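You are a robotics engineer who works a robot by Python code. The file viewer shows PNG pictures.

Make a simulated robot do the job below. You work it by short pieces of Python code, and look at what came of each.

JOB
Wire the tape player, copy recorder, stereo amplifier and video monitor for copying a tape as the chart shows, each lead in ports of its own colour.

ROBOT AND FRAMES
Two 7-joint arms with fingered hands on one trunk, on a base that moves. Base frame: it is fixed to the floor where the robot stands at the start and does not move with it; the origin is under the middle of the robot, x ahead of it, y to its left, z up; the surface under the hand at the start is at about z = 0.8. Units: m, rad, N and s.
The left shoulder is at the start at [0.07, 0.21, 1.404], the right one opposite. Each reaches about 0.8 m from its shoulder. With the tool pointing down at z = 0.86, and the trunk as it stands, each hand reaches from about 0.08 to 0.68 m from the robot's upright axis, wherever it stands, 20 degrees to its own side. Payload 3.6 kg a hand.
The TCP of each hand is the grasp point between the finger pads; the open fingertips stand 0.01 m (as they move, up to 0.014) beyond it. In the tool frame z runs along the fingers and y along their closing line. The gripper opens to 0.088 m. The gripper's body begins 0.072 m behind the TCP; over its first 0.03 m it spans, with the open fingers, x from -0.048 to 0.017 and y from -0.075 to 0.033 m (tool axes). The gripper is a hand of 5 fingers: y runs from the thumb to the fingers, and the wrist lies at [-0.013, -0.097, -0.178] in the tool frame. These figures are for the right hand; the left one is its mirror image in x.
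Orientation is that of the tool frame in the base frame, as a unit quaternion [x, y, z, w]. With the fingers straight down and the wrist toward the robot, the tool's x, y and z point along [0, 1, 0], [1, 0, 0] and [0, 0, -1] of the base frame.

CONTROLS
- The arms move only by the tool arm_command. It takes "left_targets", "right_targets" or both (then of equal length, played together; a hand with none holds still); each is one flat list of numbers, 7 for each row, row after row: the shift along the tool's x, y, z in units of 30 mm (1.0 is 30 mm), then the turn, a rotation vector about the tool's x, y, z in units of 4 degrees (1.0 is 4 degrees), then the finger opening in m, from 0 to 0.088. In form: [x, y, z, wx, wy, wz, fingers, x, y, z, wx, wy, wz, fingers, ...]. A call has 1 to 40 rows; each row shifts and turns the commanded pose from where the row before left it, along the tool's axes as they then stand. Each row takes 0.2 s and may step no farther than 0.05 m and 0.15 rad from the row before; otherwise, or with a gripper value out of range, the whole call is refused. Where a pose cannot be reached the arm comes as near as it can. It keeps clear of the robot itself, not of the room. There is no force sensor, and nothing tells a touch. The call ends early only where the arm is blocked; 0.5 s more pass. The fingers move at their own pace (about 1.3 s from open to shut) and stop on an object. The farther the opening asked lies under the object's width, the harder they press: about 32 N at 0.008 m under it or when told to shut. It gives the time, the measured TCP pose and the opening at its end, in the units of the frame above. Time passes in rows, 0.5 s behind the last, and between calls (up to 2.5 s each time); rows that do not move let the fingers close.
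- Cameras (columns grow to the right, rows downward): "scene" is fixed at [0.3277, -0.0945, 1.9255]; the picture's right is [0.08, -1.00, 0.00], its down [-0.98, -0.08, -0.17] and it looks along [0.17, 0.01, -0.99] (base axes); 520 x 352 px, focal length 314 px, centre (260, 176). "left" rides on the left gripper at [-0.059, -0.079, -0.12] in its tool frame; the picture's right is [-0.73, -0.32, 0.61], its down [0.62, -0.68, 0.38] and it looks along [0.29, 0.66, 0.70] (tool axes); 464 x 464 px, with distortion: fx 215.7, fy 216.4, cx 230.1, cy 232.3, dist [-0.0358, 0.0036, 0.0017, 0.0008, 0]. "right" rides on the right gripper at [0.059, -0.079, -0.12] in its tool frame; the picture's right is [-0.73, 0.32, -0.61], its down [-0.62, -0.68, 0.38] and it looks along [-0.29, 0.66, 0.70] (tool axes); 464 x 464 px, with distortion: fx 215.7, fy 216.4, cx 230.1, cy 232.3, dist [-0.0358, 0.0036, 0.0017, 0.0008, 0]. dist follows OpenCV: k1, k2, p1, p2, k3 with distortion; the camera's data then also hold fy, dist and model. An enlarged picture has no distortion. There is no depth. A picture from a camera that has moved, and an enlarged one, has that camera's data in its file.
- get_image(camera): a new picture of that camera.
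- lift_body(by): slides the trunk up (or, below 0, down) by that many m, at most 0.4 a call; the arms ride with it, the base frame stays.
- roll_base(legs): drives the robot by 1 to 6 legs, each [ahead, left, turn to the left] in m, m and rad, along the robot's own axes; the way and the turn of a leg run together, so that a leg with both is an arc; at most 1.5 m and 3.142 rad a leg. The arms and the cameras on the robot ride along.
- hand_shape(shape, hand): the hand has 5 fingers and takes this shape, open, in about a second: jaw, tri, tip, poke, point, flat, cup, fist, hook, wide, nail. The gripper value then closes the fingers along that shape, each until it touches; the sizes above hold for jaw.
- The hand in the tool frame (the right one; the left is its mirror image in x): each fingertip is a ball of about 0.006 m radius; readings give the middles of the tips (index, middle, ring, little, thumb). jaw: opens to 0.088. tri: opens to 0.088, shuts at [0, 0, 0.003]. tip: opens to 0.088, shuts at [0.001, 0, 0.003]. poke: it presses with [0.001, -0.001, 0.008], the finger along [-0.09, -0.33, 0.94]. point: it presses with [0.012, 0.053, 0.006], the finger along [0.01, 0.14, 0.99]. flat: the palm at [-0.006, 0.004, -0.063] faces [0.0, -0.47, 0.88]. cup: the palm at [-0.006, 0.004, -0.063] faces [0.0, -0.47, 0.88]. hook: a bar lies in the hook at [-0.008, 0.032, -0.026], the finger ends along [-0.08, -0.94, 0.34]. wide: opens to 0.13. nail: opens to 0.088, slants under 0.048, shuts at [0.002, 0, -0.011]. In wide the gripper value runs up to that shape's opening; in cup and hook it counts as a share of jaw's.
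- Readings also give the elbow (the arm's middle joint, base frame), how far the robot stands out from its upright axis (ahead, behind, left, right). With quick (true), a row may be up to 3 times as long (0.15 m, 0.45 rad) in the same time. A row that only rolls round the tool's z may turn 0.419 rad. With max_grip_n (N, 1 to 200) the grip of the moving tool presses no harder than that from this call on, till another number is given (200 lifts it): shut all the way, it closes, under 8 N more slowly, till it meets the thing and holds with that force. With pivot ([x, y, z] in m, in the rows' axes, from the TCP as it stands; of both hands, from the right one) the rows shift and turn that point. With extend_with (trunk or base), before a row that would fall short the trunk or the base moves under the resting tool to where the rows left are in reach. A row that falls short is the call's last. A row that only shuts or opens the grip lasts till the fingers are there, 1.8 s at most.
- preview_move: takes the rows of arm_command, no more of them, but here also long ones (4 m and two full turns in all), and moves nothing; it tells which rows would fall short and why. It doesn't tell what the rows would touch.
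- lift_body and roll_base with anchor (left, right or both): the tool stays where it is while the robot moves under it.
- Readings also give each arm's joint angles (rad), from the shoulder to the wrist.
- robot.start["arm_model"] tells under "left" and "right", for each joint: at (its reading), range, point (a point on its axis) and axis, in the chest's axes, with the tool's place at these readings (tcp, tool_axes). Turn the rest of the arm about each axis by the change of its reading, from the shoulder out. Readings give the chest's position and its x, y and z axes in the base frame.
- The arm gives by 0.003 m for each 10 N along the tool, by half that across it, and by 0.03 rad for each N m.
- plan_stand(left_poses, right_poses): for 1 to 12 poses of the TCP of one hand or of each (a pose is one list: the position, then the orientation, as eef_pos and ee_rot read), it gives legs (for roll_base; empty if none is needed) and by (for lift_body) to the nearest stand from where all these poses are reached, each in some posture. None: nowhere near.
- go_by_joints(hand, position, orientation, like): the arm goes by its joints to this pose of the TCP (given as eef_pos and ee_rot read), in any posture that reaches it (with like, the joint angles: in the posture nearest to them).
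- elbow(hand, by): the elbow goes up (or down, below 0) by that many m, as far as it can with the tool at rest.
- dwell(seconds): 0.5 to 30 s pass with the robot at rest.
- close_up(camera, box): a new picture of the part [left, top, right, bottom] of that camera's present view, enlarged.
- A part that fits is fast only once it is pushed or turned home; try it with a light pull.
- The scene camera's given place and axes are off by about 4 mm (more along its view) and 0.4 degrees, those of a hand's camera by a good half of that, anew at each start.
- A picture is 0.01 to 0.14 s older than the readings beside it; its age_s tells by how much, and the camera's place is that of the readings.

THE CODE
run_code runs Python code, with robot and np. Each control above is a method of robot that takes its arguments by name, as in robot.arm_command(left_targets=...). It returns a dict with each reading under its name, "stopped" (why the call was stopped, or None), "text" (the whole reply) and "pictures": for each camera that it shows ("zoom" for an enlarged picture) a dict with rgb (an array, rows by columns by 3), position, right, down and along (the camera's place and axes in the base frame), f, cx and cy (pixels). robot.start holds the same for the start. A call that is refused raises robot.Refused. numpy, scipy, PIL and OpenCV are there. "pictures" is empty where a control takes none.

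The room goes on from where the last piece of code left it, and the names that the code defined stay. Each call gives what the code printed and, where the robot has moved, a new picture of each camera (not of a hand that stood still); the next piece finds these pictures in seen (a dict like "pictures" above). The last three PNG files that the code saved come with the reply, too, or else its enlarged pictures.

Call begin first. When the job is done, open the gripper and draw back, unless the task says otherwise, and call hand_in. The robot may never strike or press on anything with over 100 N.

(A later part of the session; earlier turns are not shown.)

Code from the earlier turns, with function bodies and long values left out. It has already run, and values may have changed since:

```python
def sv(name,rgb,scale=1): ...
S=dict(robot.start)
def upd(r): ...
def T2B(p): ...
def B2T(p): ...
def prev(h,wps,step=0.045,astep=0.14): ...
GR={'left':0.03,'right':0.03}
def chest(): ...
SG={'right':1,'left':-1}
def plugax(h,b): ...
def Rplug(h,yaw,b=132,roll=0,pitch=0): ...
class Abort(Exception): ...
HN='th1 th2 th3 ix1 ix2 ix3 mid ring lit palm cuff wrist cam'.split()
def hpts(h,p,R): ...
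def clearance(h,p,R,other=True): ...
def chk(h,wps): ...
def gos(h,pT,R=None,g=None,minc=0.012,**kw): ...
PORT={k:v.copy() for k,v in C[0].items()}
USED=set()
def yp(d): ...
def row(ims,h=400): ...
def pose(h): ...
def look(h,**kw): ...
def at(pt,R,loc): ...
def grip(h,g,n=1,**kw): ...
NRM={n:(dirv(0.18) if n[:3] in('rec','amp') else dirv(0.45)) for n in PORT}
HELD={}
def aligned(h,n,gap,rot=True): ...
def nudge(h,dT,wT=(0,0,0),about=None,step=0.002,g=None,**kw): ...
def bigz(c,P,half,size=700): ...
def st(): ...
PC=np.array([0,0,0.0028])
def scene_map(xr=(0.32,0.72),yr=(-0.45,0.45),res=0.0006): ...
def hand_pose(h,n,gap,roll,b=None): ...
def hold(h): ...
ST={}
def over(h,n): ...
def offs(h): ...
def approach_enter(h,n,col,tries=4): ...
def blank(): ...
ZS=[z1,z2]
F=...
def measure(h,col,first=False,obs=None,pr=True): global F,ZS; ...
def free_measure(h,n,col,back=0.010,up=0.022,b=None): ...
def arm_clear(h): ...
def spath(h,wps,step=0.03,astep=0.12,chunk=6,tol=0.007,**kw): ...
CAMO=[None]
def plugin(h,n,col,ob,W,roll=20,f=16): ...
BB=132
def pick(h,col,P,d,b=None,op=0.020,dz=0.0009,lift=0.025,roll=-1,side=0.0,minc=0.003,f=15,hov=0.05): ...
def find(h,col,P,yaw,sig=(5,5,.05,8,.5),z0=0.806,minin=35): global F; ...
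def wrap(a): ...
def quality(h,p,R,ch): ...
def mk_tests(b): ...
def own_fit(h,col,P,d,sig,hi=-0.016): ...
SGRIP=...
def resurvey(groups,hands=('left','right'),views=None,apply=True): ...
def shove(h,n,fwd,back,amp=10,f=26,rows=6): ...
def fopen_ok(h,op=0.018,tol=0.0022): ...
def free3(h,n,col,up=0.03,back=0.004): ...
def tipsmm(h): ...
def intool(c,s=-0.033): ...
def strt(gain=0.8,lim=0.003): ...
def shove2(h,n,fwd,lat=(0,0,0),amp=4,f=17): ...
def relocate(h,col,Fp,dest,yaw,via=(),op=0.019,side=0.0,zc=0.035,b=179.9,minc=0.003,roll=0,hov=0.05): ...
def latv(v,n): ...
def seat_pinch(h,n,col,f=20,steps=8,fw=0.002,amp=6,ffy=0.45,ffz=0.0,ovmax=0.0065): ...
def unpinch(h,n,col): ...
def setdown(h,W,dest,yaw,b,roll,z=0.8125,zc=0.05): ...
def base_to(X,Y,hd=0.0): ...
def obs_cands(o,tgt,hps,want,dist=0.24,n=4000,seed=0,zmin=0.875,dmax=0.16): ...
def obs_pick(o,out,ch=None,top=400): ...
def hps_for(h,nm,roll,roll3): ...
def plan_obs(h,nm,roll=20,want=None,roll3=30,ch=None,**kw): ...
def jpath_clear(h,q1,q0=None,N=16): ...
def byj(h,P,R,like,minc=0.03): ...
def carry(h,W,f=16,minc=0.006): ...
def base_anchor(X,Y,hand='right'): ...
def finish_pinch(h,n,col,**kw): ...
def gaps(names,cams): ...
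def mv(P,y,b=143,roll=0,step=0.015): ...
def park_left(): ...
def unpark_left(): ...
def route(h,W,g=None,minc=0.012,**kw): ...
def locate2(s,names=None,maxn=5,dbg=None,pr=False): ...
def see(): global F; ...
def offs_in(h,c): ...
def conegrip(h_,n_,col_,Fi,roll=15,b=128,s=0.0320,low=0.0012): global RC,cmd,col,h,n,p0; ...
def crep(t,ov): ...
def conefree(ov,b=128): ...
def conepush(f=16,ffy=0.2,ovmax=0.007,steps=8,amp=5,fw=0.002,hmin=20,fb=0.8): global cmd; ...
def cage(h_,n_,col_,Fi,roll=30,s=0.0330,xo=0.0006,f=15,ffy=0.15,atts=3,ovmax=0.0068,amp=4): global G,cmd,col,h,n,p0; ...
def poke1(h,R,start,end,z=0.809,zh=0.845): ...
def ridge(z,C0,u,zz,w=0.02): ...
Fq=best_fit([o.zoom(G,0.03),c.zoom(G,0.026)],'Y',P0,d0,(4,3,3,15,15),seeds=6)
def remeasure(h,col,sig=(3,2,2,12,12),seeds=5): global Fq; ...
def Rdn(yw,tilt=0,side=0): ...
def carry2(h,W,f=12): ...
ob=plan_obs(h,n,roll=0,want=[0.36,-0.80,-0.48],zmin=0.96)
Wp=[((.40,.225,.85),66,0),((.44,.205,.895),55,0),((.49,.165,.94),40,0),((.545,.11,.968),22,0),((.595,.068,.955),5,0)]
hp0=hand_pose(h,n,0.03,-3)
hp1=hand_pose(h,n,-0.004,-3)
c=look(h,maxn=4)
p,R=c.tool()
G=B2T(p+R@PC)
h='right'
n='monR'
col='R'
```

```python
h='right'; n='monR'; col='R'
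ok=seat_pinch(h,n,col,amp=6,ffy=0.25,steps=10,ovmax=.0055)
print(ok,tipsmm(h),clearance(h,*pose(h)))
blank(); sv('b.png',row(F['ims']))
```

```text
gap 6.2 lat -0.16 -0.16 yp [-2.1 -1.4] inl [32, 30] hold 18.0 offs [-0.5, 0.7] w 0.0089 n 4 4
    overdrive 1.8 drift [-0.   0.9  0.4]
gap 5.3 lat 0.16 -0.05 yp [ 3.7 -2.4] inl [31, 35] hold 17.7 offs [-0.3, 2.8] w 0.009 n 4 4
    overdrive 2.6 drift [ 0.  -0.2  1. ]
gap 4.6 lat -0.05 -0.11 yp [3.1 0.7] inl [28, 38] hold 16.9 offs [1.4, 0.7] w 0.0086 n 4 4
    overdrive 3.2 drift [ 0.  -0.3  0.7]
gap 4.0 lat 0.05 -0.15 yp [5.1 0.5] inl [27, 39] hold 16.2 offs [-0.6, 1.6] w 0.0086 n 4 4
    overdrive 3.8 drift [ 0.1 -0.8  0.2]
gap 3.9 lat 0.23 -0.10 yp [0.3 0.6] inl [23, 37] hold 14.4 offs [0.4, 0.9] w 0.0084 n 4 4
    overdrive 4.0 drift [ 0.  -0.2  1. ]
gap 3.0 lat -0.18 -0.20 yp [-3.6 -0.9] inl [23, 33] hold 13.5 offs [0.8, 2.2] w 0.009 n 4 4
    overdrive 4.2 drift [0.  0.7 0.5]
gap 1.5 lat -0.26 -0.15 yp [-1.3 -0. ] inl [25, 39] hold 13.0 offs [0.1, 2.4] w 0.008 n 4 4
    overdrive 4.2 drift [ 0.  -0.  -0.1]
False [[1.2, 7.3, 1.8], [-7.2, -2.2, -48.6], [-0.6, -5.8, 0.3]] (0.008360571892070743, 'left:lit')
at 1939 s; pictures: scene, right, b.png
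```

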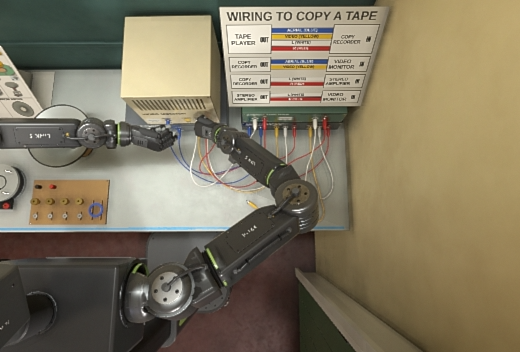

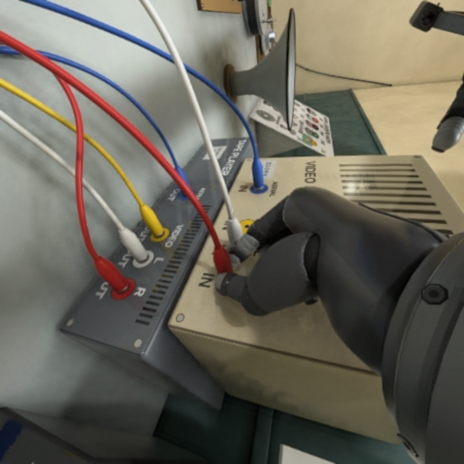

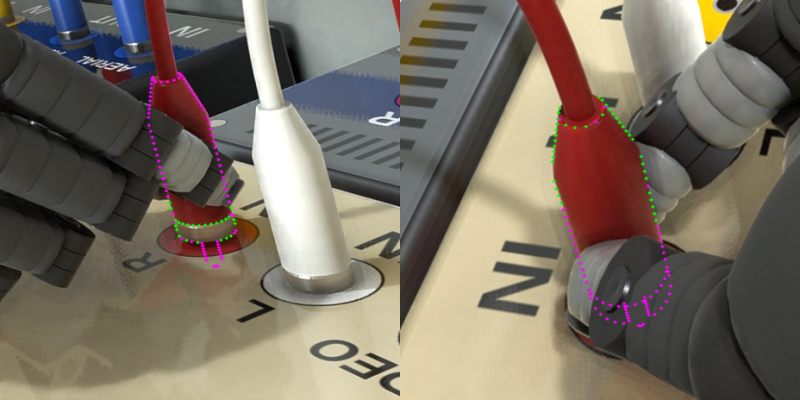

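```python
h='right'; n='monR'; col='R'
for k in range(2):
    e=np.clip(0.6*latv((F['d']-NRM[n])*(hold(h)+0.005),n),-0.001,0.001)
    shove2(h,n,0.0014,e,amp=8,f=20); ST['cmd']+=0.0014; measure(h,col); print('  ov',over(h,n),clearance(h,*pose(h)))
    if F['gap']<0.0002 or hold(h)<0.011: break
print(tipsmm(h))
blank(); sv('b.png',row(F['ims']))
```

```text
gap 0.7 lat -0.53 0.06 yp [-3.6  3. ] inl [18, 37] hold 11.3 offs [0.2, 0.7] w 0.008 n 4 4
  ov 0.003262867698491226 (0.00599443972904746, 'left:lit')
gap -0.1 lat 0.16 0.05 yp [2.5 1.3] inl [17, 42] hold 10.9 offs [-1.8, 2.8] w 0.0078 n 4 4
  ov 0.0032946801321577894 (0.004536453559680251, 'left:lit')
[[2.6, 8.6, 3.3], [-7.2, -2.2, -48.6], [-0.8, -4.3, 0.1]]
at 1944 s; pictures: scene, right, b.png
```

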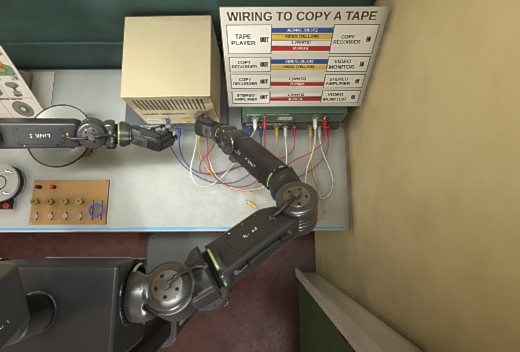

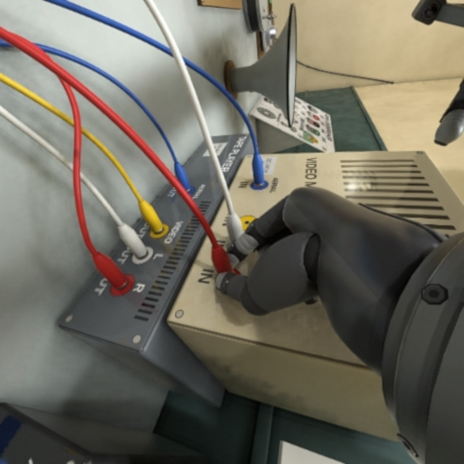

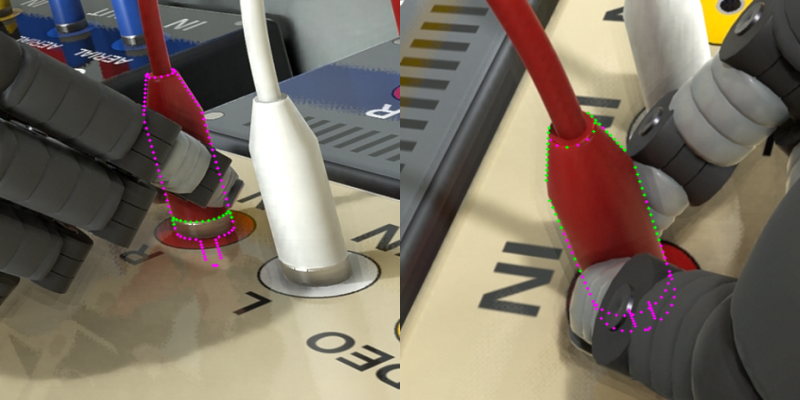

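```python
h='right'; n='monR'; col='R'
nudge(h,-0.0028*NRM[n]+np.array([0,SG[h]*0.2,0])*0.003,step=0.003,max_grip_n=10); grip(h,0.0165,n=2)
free_measure(h,n,col,back=0.012,up=0.028); HELD.pop(h,None); ims=list(F['ims'])
o=look('left',maxn=4); c=look(h,maxn=4); gaps(['monL'],[o,c])
blank(); sv('b.png',row(ims+[bigz(o,PORT[n]-[0.003,0,0],0.014)[1]]))
```

```text
right grip 0.0169 ix [0.0012, 0.0136, 0.0027] th [-0.0002, -0.0151, 0.0028]
monR free: gap -0.1 yp [1.  0.8] inl [75, 66]
monL free: gap -0.2 yp [0.5 0.2] inl [69, 67]
at 1947 s; pictures: scene, right, b.png
```

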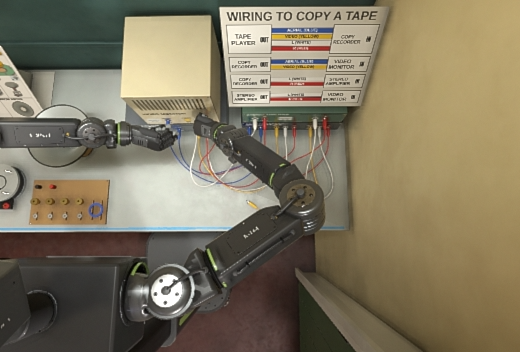

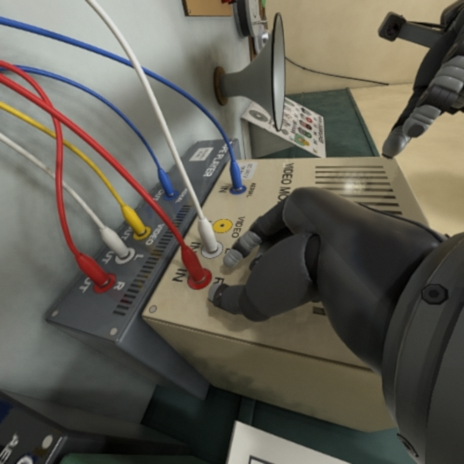

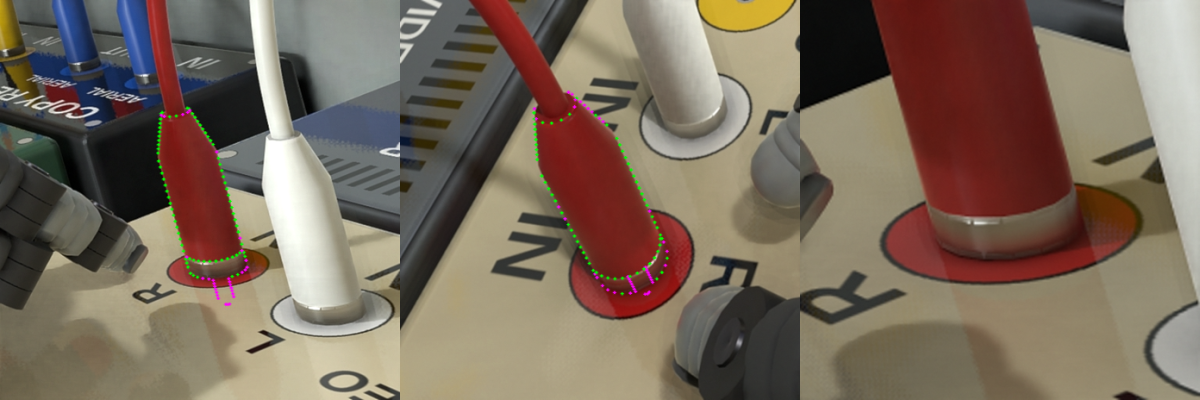

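```python
USED.add('monR')
h='right'; n='monV'; col='Y'
gos(h,(.59,.06,1.0),Rplug(h,0,roll=3),pr=False,step=0.02)
gos('left',(.575,.36,1.05),Rplug('left',-42,roll=10),pr=True)
v,q=quality(h,T2B((.40,-.11,.885)),Rplug(h,53),chest()); print(v,q)
byj(h,(.40,-.11,.90),Rplug(h,53),[1.0,1.35,-2.1,1.5,-0.3,1.1,-0.5],minc=0.02)
blank(); sv('b.png',scene_map((0.32,0.72),(-0.40,0.42),0.0006))
Fr=find('right','Y',[.422,-.076],53,minin=25)
sv('c.png',Fr['ims'][0])
R=Rplug(h,yp(Fr['d'])[0]); print(prev(h,[(T2B(at(Fr['P']-SGRIP*Fr['d'],R,PC)),R,0.019)]))
ob=plan_obs(h,n,roll=20,want=[0.36,-0.80,-0.48],zmin=0.96)
```

```text
left at [0.577 0.363 1.048] q [ 1.83  0.97 -2.28  2.09 -0.78  0.32  0.81] elb [0.39 0.72 1.34]
0.2810401015627617 [ 1.1407  1.4417 -2.1737  1.4986 -0.3605  1.1327 -0.4722]
joint path True [ 1.11  1.49 -2.09  1.55 -0.42  1.15 -0.41] (np.float64(0.035222167102824664), 'low', np.float64(0.87))
right [ 0.4   -0.11   0.902] [1.239, 1.508, -2.211, 1.573, -0.417, 1.141, -0.414] [ 0.24 -0.25  1.27] None
found [ 0.4212 -0.0706  0.806 ] [54.8  0. ] [85] n 0 raw z,pitch [0.806 0.1  ]
every row is in reach
right fingertips at the last pose, as now bent (base frame): [[0.403, -0.049, 0.804], [0.404, -0.081, 0.838], [0.409, -0.078, 0.853], [0.411, -0.076, 0.864], [0.428, -0.064, 0.805]]
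obs [0.601 0.201 1.064] [-42.89  -0.88 -10.1    0.29 349.5  270.11] [ 0.38 -0.77 -0.51] [ 1.51  0.61 -1.93  1.88 -0.6   0.17  0.73]
at 1954 s; pictures: scene, right, left, b.png, c.png
```

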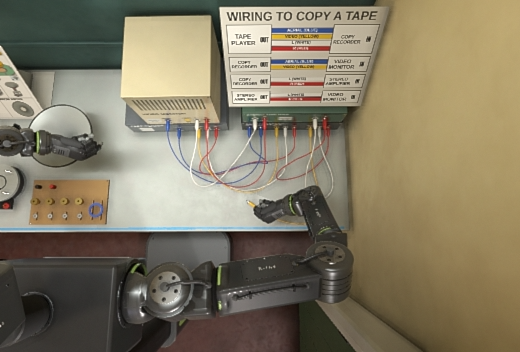

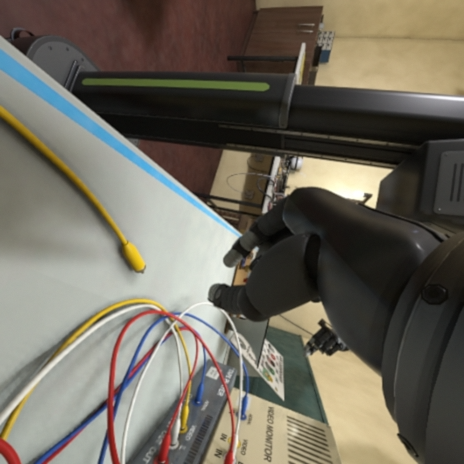

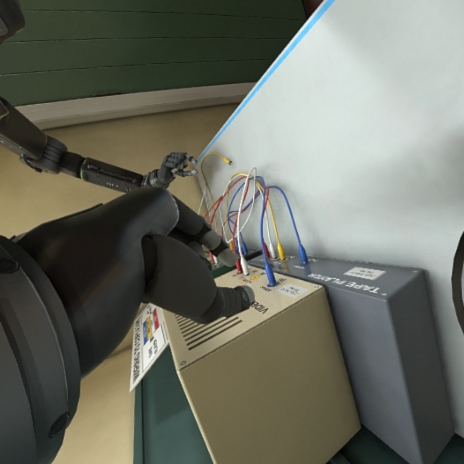

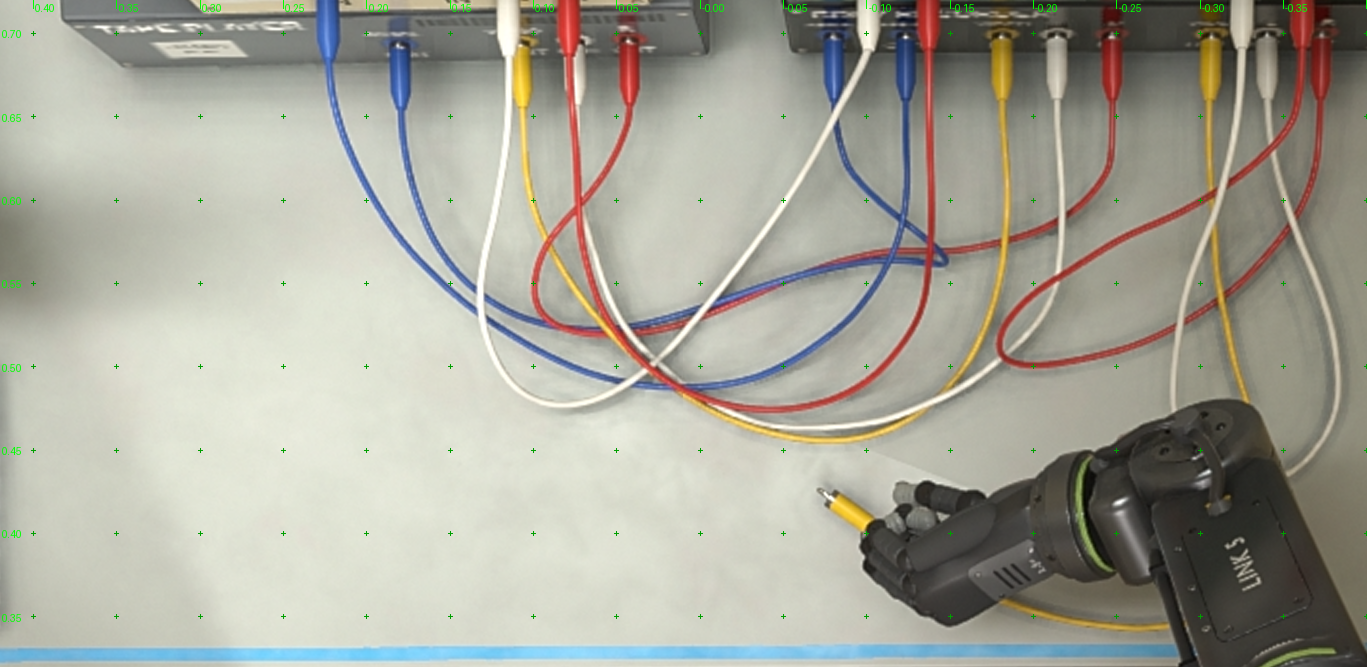

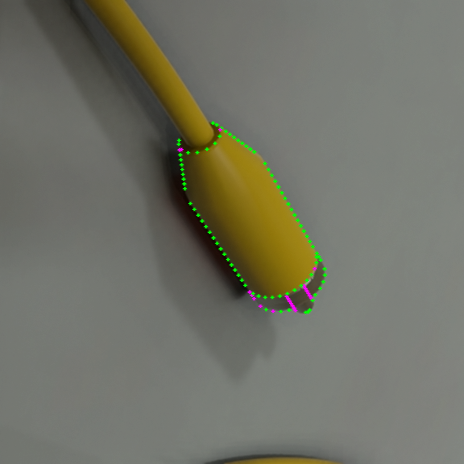

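```python
h='right'; n='monV'; col='Y'
pick(h,col,Fr['P'],Fr['d'],op=.019,dz=.0004,lift=0.02,f=13)
c,o=remeasure(h,col,sig=(2,1.5,1.5,7,9))
print(offs(h),S[h+'_joint angles'],arm_clear(h))
blank(); sv('b.png',row(Fq['ims']))
```

```text
pick err [ 0.1 -0.5 -0. ] n 0 inl [41] thumb x -0.001
right grip 0.0122 ix [0.0006, 0.0109, 0.0032] th [-0.0007, -0.0091, 0.0012]
right grip 0.0106 ix [0.0009, 0.01, 0.0031] th [-0.0004, -0.0082, 0.0013]
lifted w 0.0094 offs [-0.3, 1.3] inl [34] dx [ 0.1  0.2 -0.5  0.1  1.9]
plug [ 0.4193 -0.0697  0.8245] [57.7  0.5] [20, 47] G [ 0.4087 -0.0877  0.8251] hold 20.9 n 0 2 w 0.0094 [[0.9, 10.0, 3.1], [-6.6, -1.2, -49.8], [0.0, -9.6, 1.8]]
[-0.0, 1.5] [1.0, 1.239, -2.183, 1.335, -0.215, 1.1, -0.602] (0.09634870959346259, 'table')
at 1960 s; pictures: scene, right, b.png
```

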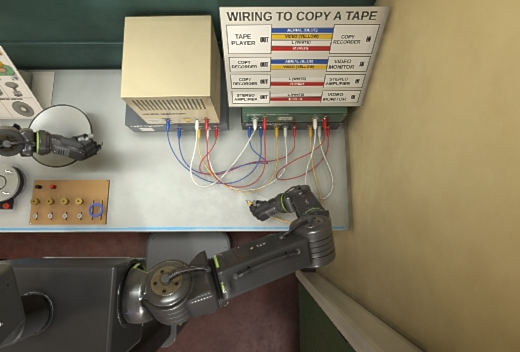

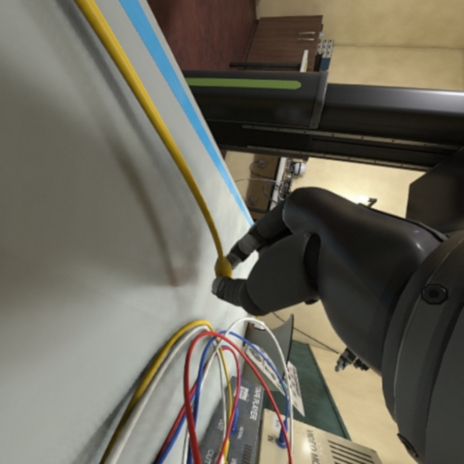

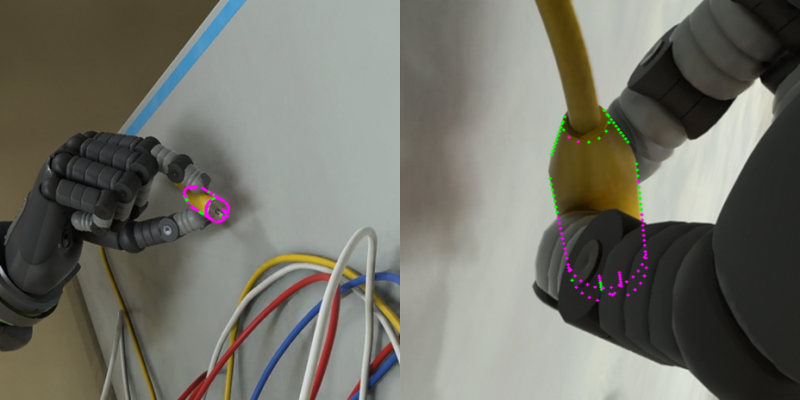

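```python
h='right'; n='monV'; col='Y'
def carry3(h,W,f=13):
    for p_,y,r_,pt in W:
        w=[(T2B(p_),Rplug(h,y,b=BB,roll=r_,pitch=pt),0)]; c_=chk(h,w)
        if c_[0]<0.006: raise Abort('clearance %s'%(c_,))
        spath(h,w,step=0.018,astep=0.11,max_grip_n=f); T=tipsmm(h)
        print(np.round(p_,3),'w',S[h+'_gripper_width'],T[0],T[2],'q',np.round(S[h+'_joint angles'],2))
        if S[h+'_gripper_width']<0.0058 or abs(T[2][0])>3.4: print('stop: grip doubtful'); return False
    return True
Wp=[((.415,-.03,.84),62,0,0),((.42,.05,.855),70,0,0),((.425,.11,.885),72,0,-3),((.455,.125,.95),66,0,-12),((.52,.14,.98),58,0,-12),((.58,.152,.98),50,0,-10),((.615,.155,.972),42,4,-6),((.615,.135,.955),15,14,0)]
hp0=hand_pose(h,n,0.03,18); hp1=hand_pose(h,n,-0.004,18)
print(prev(h,[(T2B(p),Rplug(h,y,b=BB,roll=r_,pitch=pt),0) for p,y,r_,pt in Wp]+[(hp0[0],hp0[1],0),(hp1[0],hp1[1],0)]))
ok=carry3(h,Wp[:3])
c,o=remeasure(h,col); print(offs(h))
blank(); sv('b.png',row(Fq['ims'])); sv('c.png',scene_map((0.32,0.72),(-0.42,0.42),0.0006))
```

```text
every row is in reach
right fingertips at the last pose, as now bent (base frame): [[0.653, 0.187, 0.926], [0.619, 0.185, 0.969], [0.624, 0.188, 0.982], [0.627, 0.19, 0.992], [0.654, 0.169, 0.933]]
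[ 0.415 -0.03   0.84 ] w 0.0095 [0.9, 10.0, 3.1] [0.0, -9.6, 1.8] q [ 1.05  1.22 -2.13  1.51 -0.39  1.   -0.45]
[0.42  0.05  0.855] w 0.0095 [0.9, 10.0, 3.1] [0.0, -9.6, 1.8] q [ 1.14  1.12 -2.14  1.7  -0.56  0.88 -0.24]
[0.425 0.11  0.885] w 0.0095 [0.9, 10.0, 3.1] [0.0, -9.6, 1.8] q [ 1.17  1.06 -2.11  1.82 -0.58  0.8  -0.14]
plug [0.4301 0.1332 0.8863] [74.8  7.6] [35, 25] G [0.4254 0.113  0.884 ] hold 20.9 n 0 2 w 0.0095 [[0.9, 10.0, 3.1], [-6.6, -1.2, -49.8], [0.0, -9.6, 1.8]]
[-0.4, 1.1]
at 1965 s; pictures: scene, right, b.png, c.png
```

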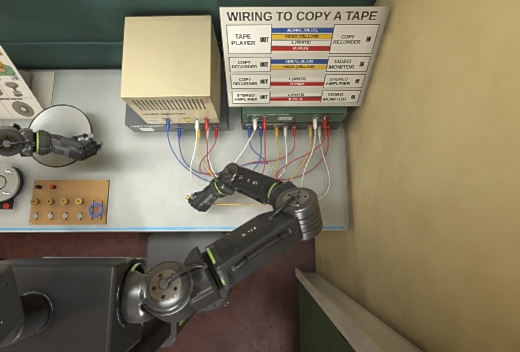

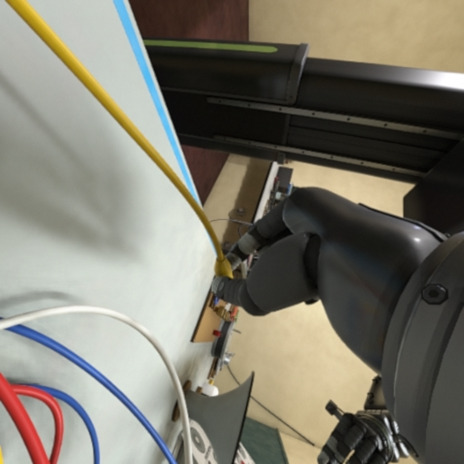

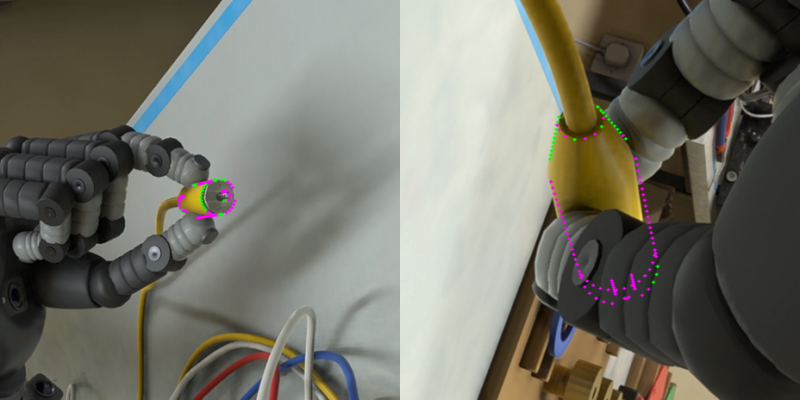

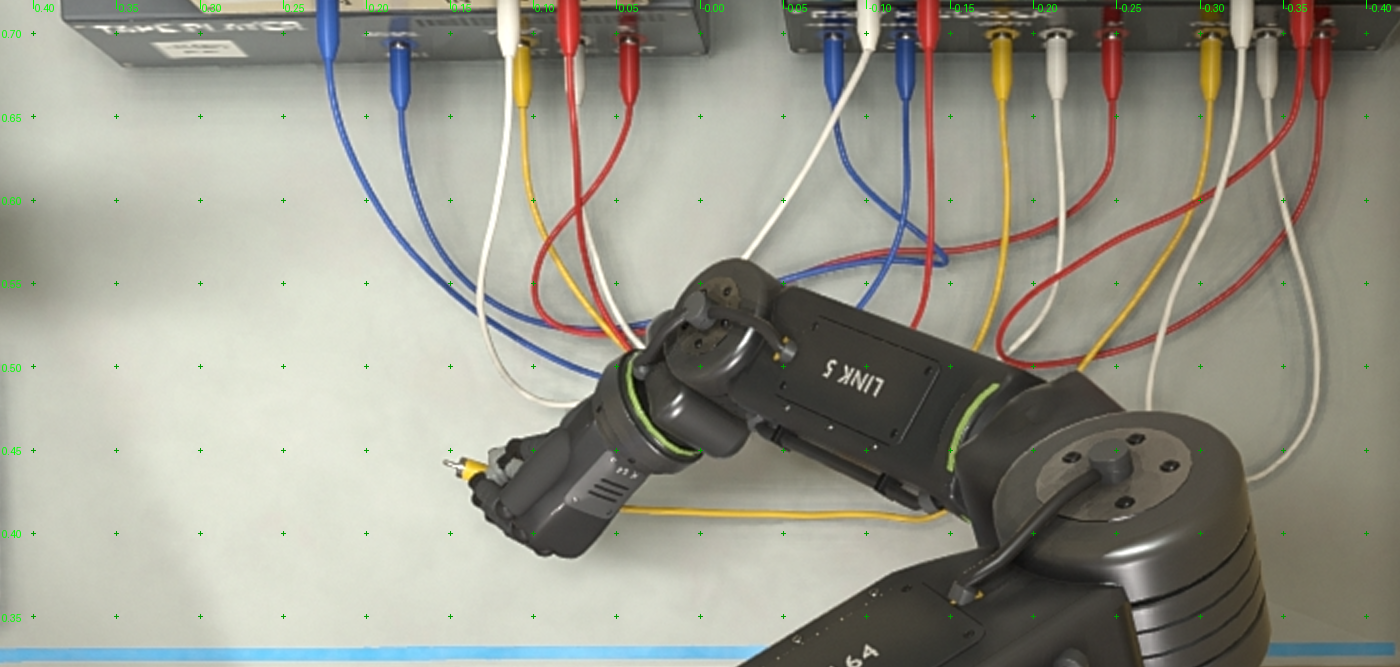

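```python
h='right'; n='monV'; col='Y'
Wp=[((.435,.115,.95),72,0,-12),((.45,.115,1.015),68,0,-22),((.51,.125,1.02),60,0,-22)]
print(prev(h,[(T2B(p),Rplug(h,y,b=BB,roll=r_,pitch=pt),0) for p,y,r_,pt in Wp]))
ok=carry3(h,Wp,f=14)
c,o=remeasure(h,col); print(offs(h))
z=o.zoom(np.array([.52,-.1,.85]),0.17)
blank(); sv('b.png',row(Fq['ims']+([z['rgb']] if z is not None else []))); sv('c.png',scene_map((0.32,0.72),(-0.42,0.42),0.0006))
```

```text
every row is in reach
right fingertips at the last pose, as now bent (base frame): [[0.49, 0.172, 1.017], [0.481, 0.124, 1.042], [0.483, 0.123, 1.057], [0.484, 0.122, 1.068], [0.507, 0.163, 1.018]]
[0.435 0.115 0.95 ] w 0.0083 [-0.5, 11.0, 3.4] [0.0, -9.6, 1.8] q [ 1.25  1.17 -2.07  1.92 -0.5   0.9  -0.22]
[0.45  0.115 1.015] w 0.0111 [0.4, 10.3, 3.1] [0.0, -9.6, 1.8] q [ 1.25  1.3  -1.96  2.02 -0.37  0.94 -0.29]
[0.51  0.125 1.02 ] w 0.0111 [0.4, 10.3, 3.1] [0.0, -9.6, 1.8] q [ 1.25  1.22 -1.89  1.92 -0.27  0.86 -0.25]
plug [0.5203 0.1424 1.0271] [63.  24.2] [18, 37] G [0.5117 0.1276 1.0195] hold 18.7 n 1 2 w 0.0111 [[0.4, 10.3, 3.1], [-6.6, -1.2, -49.8], [0.0, -9.6, 1.8]]
[-0.4, 0.8]
at 1969 s; pictures: scene, right, b.png, c.png
```

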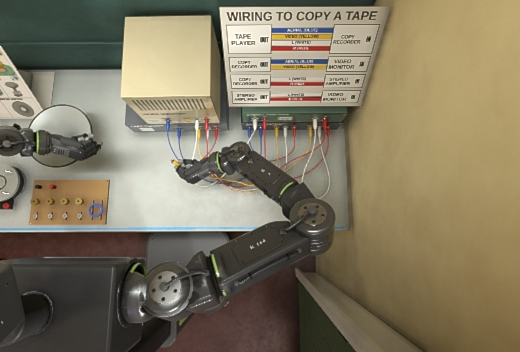

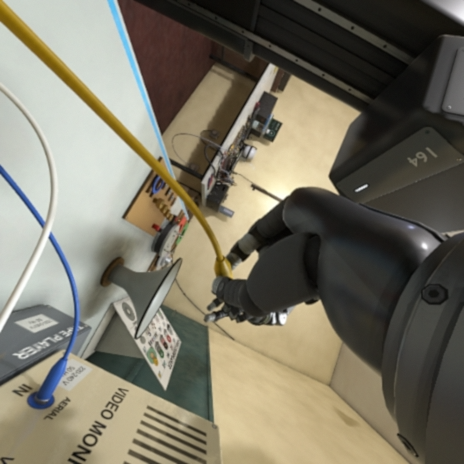

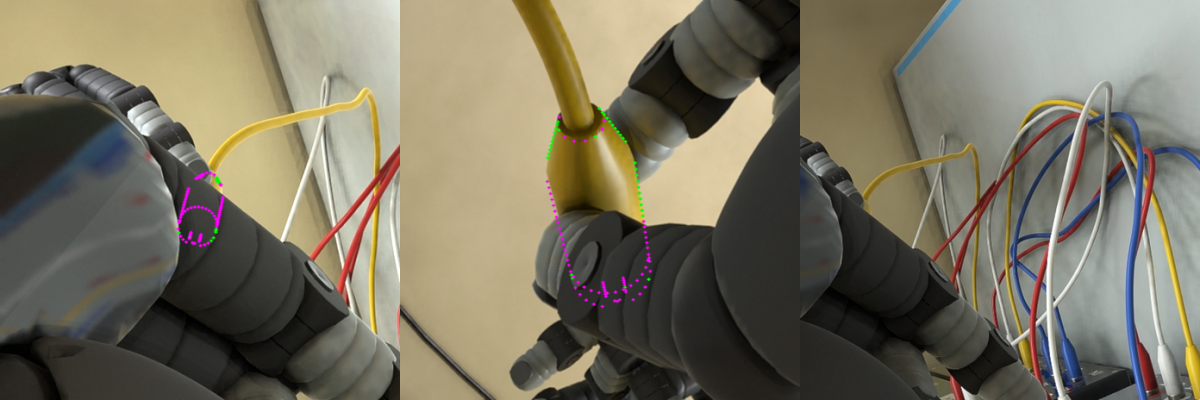

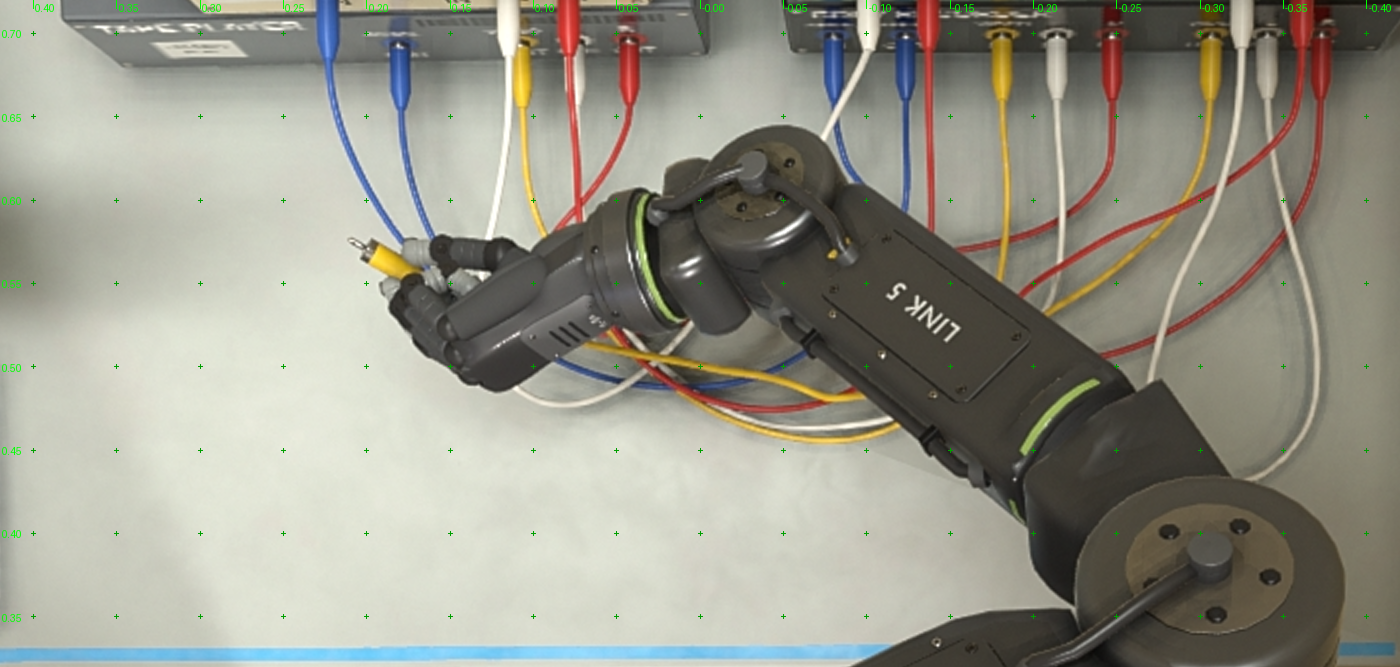

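```python
h='right'; n='monV'; col='Y'
Wp=[((.57,.138,1.0),48,0,-15),((.60,.138,.975),27,8,-6),((.613,.131,.952),6,16,0)]
print(prev(h,[(T2B(p),Rplug(h,y,b=BB,roll=r_,pitch=pt),0) for p,y,r_,pt in Wp]+[(hp0[0],hp0[1],0),(hp1[0],hp1[1],0)]))
ok=carry3(h,Wp,f=14)
c=look(h,maxn=4); p,R=c.tool(); G=B2T(p+R@PC)
blank(); sv('b.png',c.zoom(G,0.026)['rgb']); sv('c.png',scene_map((0.32,0.72),(-0.42,0.42),0.0006))
for rl in (20,15,10):
    hp=hand_pose(h,n,0.0,rl); Pp,rr=hpts(h,*hp)
    A=PORT['monL']; seg=np.array([A-NRM['monL']*s for s in np.linspace(0,0.07,36)]); rad=np.where(np.linspace(0,0.07,36)<0.03,0.0058,0.003)
    D=np.linalg.norm(Pp[:,None]-seg[None],axis=2)-rr[:,None]-rad[None]
    print(rl,[(HN[i],round(D[i].min()*1000,1)) for i in range(0,3)])
```

```text
every row is in reach
right fingertips at the last pose, as now bent (base frame): [[0.652, 0.188, 0.924], [0.618, 0.186, 0.968], [0.623, 0.188, 0.981], [0.627, 0.191, 0.991], [0.654, 0.17, 0.932]]
[0.57  0.138 1.   ] w 0.0096 [0.4, 10.3, 3.1] [0.0, -9.6, 1.8] q [ 1.31  1.1  -1.94  1.85 -0.21  0.63 -0.12]
[0.6   0.138 0.975] w 0.0093 [0.9, 10.6, 3.5] [0.0, -9.6, 1.8] q [ 1.51  1.02 -2.19  2.02 -0.28  0.02  0.19]
[0.613 0.131 0.952] w 0.0094 [0.5, 9.9, 3.4] [-0.6, -9.1, 2.4] q [ 1.6   0.83 -2.31  2.09  0.06 -0.51  0.2 ]
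20 [('th1', np.float64(14.6)), ('th2', np.float64(25.5)), ('th3', np.float64(54.1))]
15 [('th1', np.float64(12.6)), ('th2', np.float64(23.0)), ('th3', np.float64(51.5))]
10 [('th1', np.float64(10.5)), ('th2', np.float64(20.4)), ('th3', np.float64(48.7))]
at 1974 s; pictures: scene, right, b.png, c.png
```

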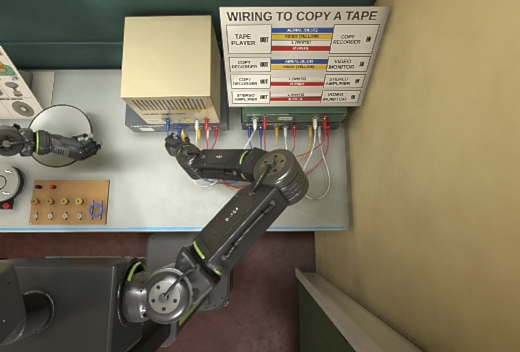

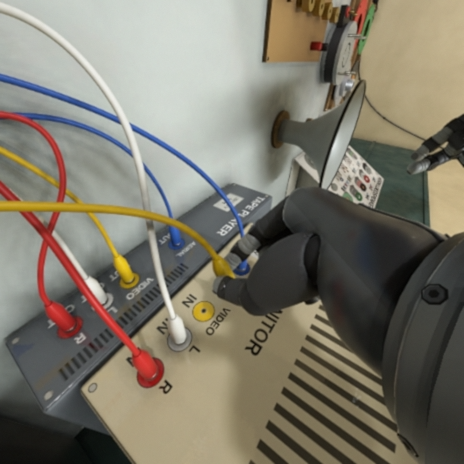

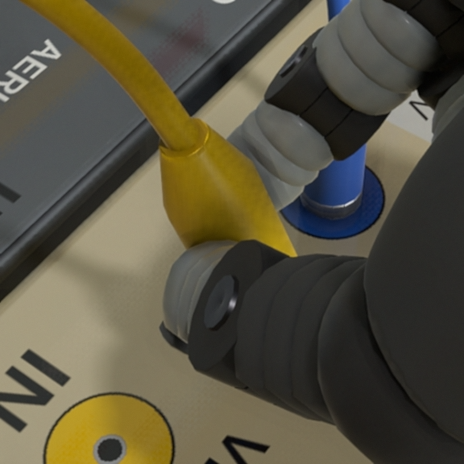

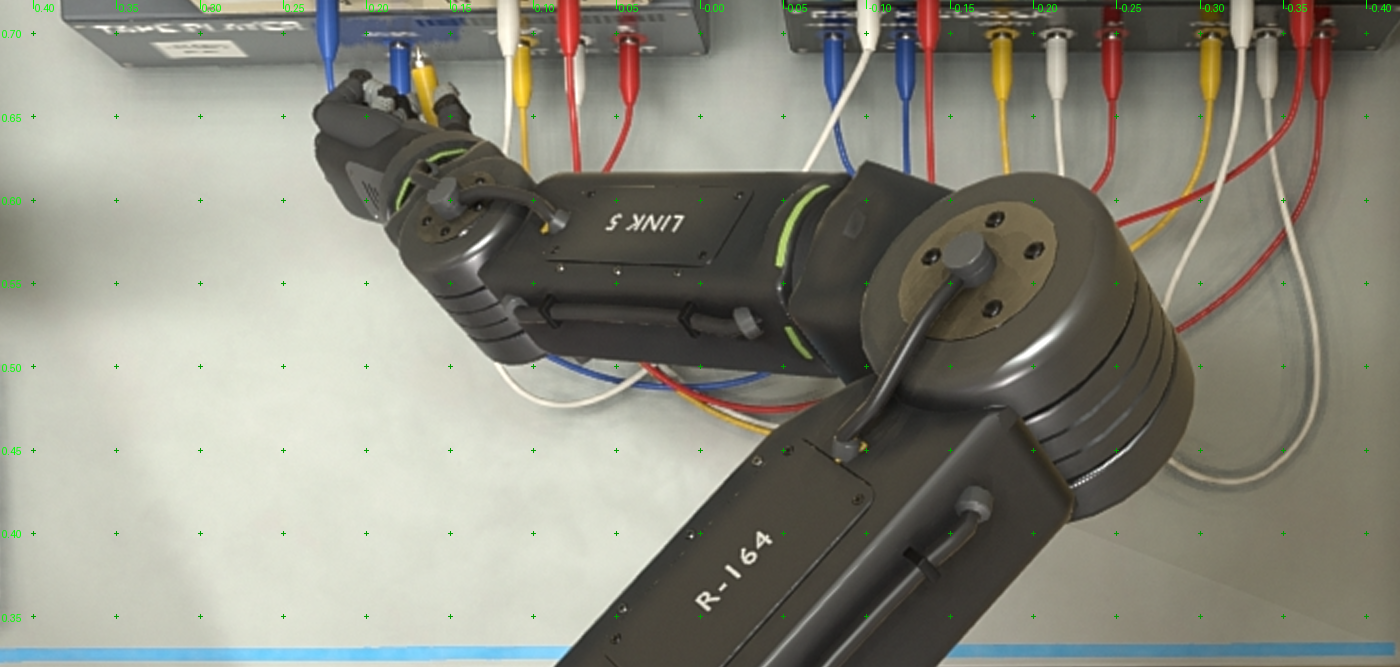

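```python
h='right'; n='monV'; col='Y'
CAMO[0]=c; P=B2T(p+R@HELD[h][0]); d=B2T(R@HELD[h][1]); Fo=own_fit(h,col,P,d,(2,1.5,1.5,12,12)); print(Fo['P'],yp(Fo['d']),Fo['inl'])
HELD[h]=(R.T@(T2B(Fo['P'])-p),R.T@T2B(Fo['d']))
plugin(h,n,col,ob,[],roll=8,f=15)
blank(); sv('b.png',row(F['ims']))
```

```text
[0.6322 0.1336 0.9557] [12.9 11.7] [27]
w 0.0095 q [1.389, 0.892, -2.133, 1.972, -0.099, -0.419, 0.325]
gap 30.0 lat 2.57 7.47 yp [ 6.1 14.1] inl [37, 34] hold 21.0 offs [-0.2, 1.4] w 0.0106 n 4 4
at 1978 s; pictures: scene, right, left, b.png
```

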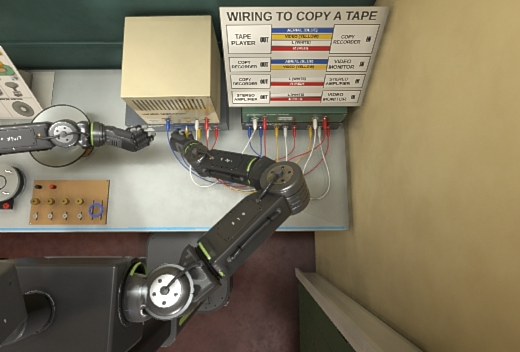

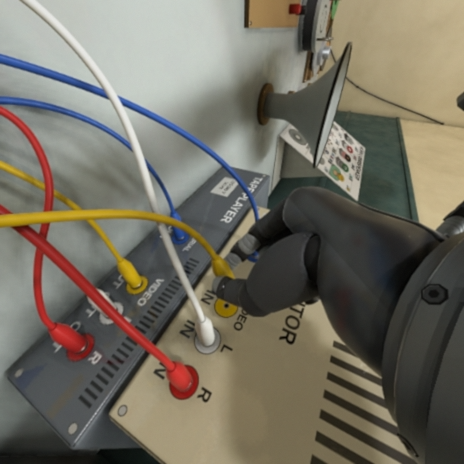

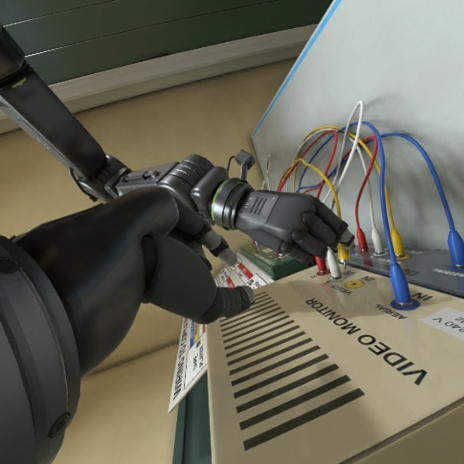

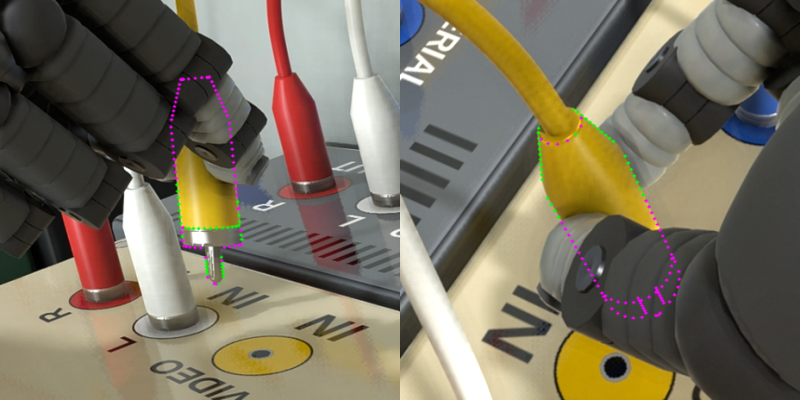

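```python
h='right'; n='monV'; col='Y'
for g_ in (0.007,-0.003):
    p_,R_=aligned(h,n,g_); print(clearance(h,p_,R_))
approach_enter(h,n,col)
print(tipsmm(h),S[h+'_joint angles'],clearance(h,*pose(h)))
blank(); sv('b.png',row(F['ims']))
```

```text
(0.015144289902603867, 'left:lit')
(0.005146098403552521, 'left:lit')
gap 13.8 lat 2.34 2.56 yp [5.7 4.5] inl [38, 28] hold 20.5 offs [-0.2, 1.4] w 0.0088 n 4 4
gap 11.5 lat 1.01 3.80 yp [1.4 6.8] inl [36, 31] hold 20.7 offs [0.6, 1.3] w 0.0092 n 4 4
gap 11.4 lat 0.23 3.03 yp [1.3 7.3] inl [31, 29] hold 20.8 offs [0.4, 1.1] w 0.0106 n 4 4
gap 12.1 lat 0.12 2.58 yp [1.9 5.7] inl [26, 29] hold 20.8 offs [0.5, 3.4] w 0.0113 n 4 4
gap 15.1 lat 1.25 3.57 yp [4.  3.5] inl [27, 27] hold 20.9 offs [0.2, 1.0] w 0.0106 n 4 4
Traceback (most recent call last):
  File "code295", line 4, in <module>
    approach_enter(h,n,col)
    ~~~~~~~~~~~~~~^^^^^^^^^
  File "code59", line 18, in approach_enter
    raise Abort('could not enter')
Abort: could not enter
at 2005 s; pictures: scene, right, 9608_zoom.png, 9609_zoom.png, 9610_zoom.png
```

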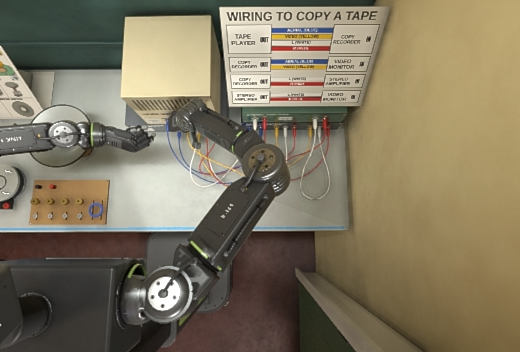

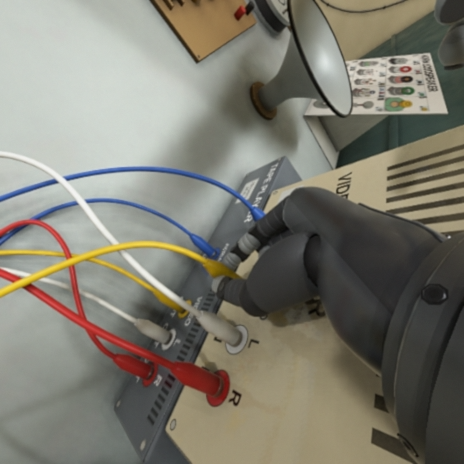

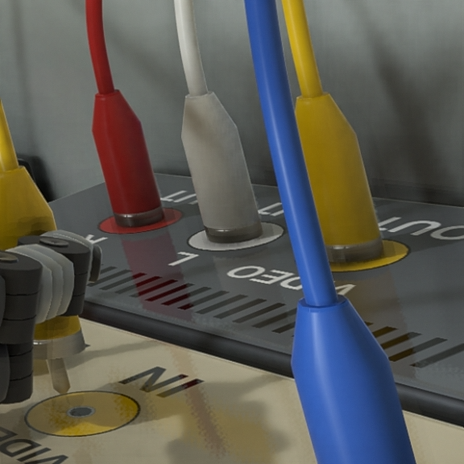

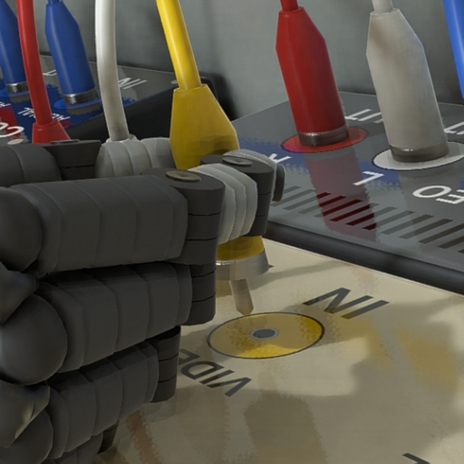

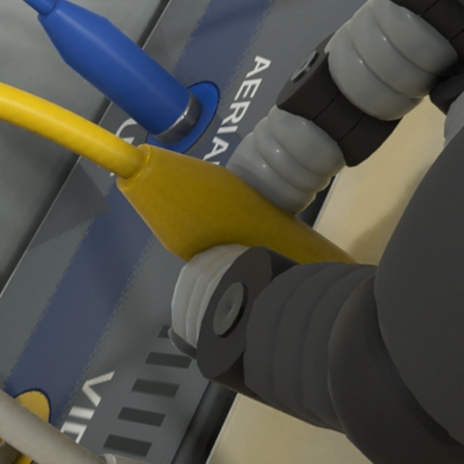

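```python
h='right'; n='monV'; col='Y'
print('clear',clearance(h,*pose(h)),tipsmm(h),S[h+'_joint angles'],S[h+'_fingertips'])
p,R=pose(h); print('hand pitch etc',yp(B2T(R@plugax(h,BB)[0])))
nudge(h,[-0.025,0,0.004],step=0.006,max_grip_n=15)
o=measure(h,col); c=look(h,maxn=4)
gaps(['monA','monL','monR'],[o,c])
blank(); sv('b.png',row(ZS[0:1] and [ZS[0]['rgb'],ZS[1]['rgb']]))
```

```text
clear (-0.004746129989127037, 'left:lit') [[1.0, 9.6, 3.1], [-6.6, -1.2, -49.8], [0.0, -9.4, 2.4]] [1.408, 0.721, -1.913, 1.6, 1.632, -0.663, -0.784] [[0.001, 0.0096, 0.0031], [-0.0066, -0.0012, -0.0498], [-0.0206, -0.0038, -0.0546], [-0.0302, -0.0046, -0.0588], [0.0, -0.0094, 0.0024]]
hand pitch etc [-11.4 -37.3]
gap 37.0 lat 1.71 11.11 yp [ 3.1 12.3] inl [15, 28] hold 20.6 offs [0.8, 1.5] w 0.0102 n 4 4
monA free: gap -0.6 yp [ 0.9 -0.1] inl [73, 0]
monL free: gap -0.1 yp [ 1.  -0.6] inl [25, 64]
monR free: gap -0.6 yp [ 0.9 -0.3] inl [3, 71]
at 2011 s; pictures: scene, right, b.png
```

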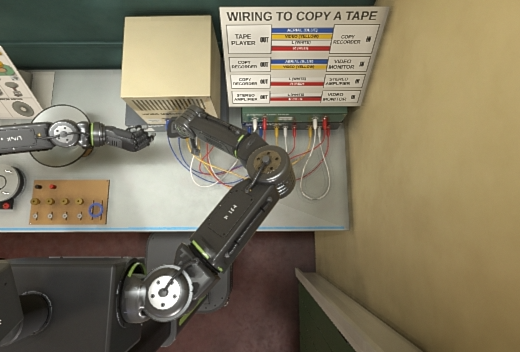

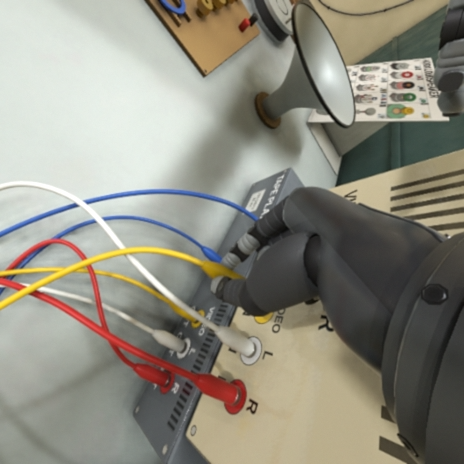

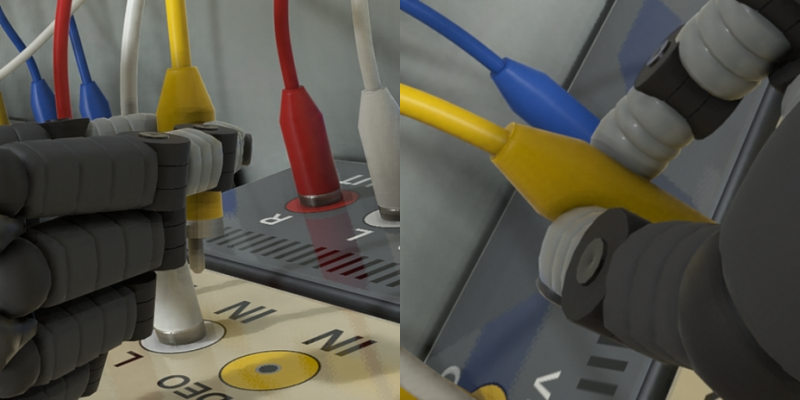

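```python
h='right'; n='monV'; col='Y'
def handpitch(h): return yp(B2T(pose(h)[1]@plugax(h,BB)[0]))
Gp=np.array([.608,.135,.945])
for pt,yw in ((22,-5),(8,0),(-6,4)):
    R=Rplug(h,yw,b=BB,roll=8,pitch=pt); gos(h,at(Gp,R,PC),R,pr=False,step=0.01,astep=0.08,minc=0.006,max_grip_n=10)
    upd(robot.dwell(seconds=5)); c,o=remeasure(h,col,sig=(2,1.5,1.5,12,12)); print('   hand',handpitch(h),offs(h),np.round(S[h+'_joint angles'],2))
    if abs(np.mean(offs(h)))>2.5 or S[h+'_gripper_width']<0.0058: break
blank(); sv('b.png',row(Fq['ims']))
```

```text
plug [0.6251 0.1383 0.9554] [13.1 32.2] [35, 36] G [0.6069 0.1341 0.9455] hold 21.2 n 4 4 w 0.0104 [[0.7, 10.8, 3.2], [-8.0, -2.0, -47.4], [-0.5, -9.5, 1.9]]
   hand [ -5.6 -22.1] [1.2, 2.3] [ 1.36  0.89 -1.92  1.97  0.93 -0.55 -0.33]
plug [0.6242 0.1398 0.9576] [16.8 41.5] [43, 32] G [0.6081 0.1349 0.9454] hold 20.6 n 4 4 w 0.0098 [[0.7, 10.8, 3.2], [-8.0, -2.0, -47.4], [1.1, -9.0, 2.0]]
   hand [ 0.3 -7.8] [1.6, 2.8] [ 1.18  0.96 -1.8   2.05  0.47 -0.51 -0.24]
plug [0.6298 0.1407 0.9491] [19.6 33.4] [54, 4] G [0.6088 0.1357 0.9441] hold 20.7 n 4 4 w 0.0108 [[0.7, 10.8, 3.2], [-8.0, -2.0, -47.4], [1.2, -8.6, 1.3]]
   hand [4.  5.9] [7.4, 9.1] [ 0.92  1.   -1.63  2.07  0.01 -0.46 -0.15]
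at 2032 s; pictures: scene, right, b.png
```

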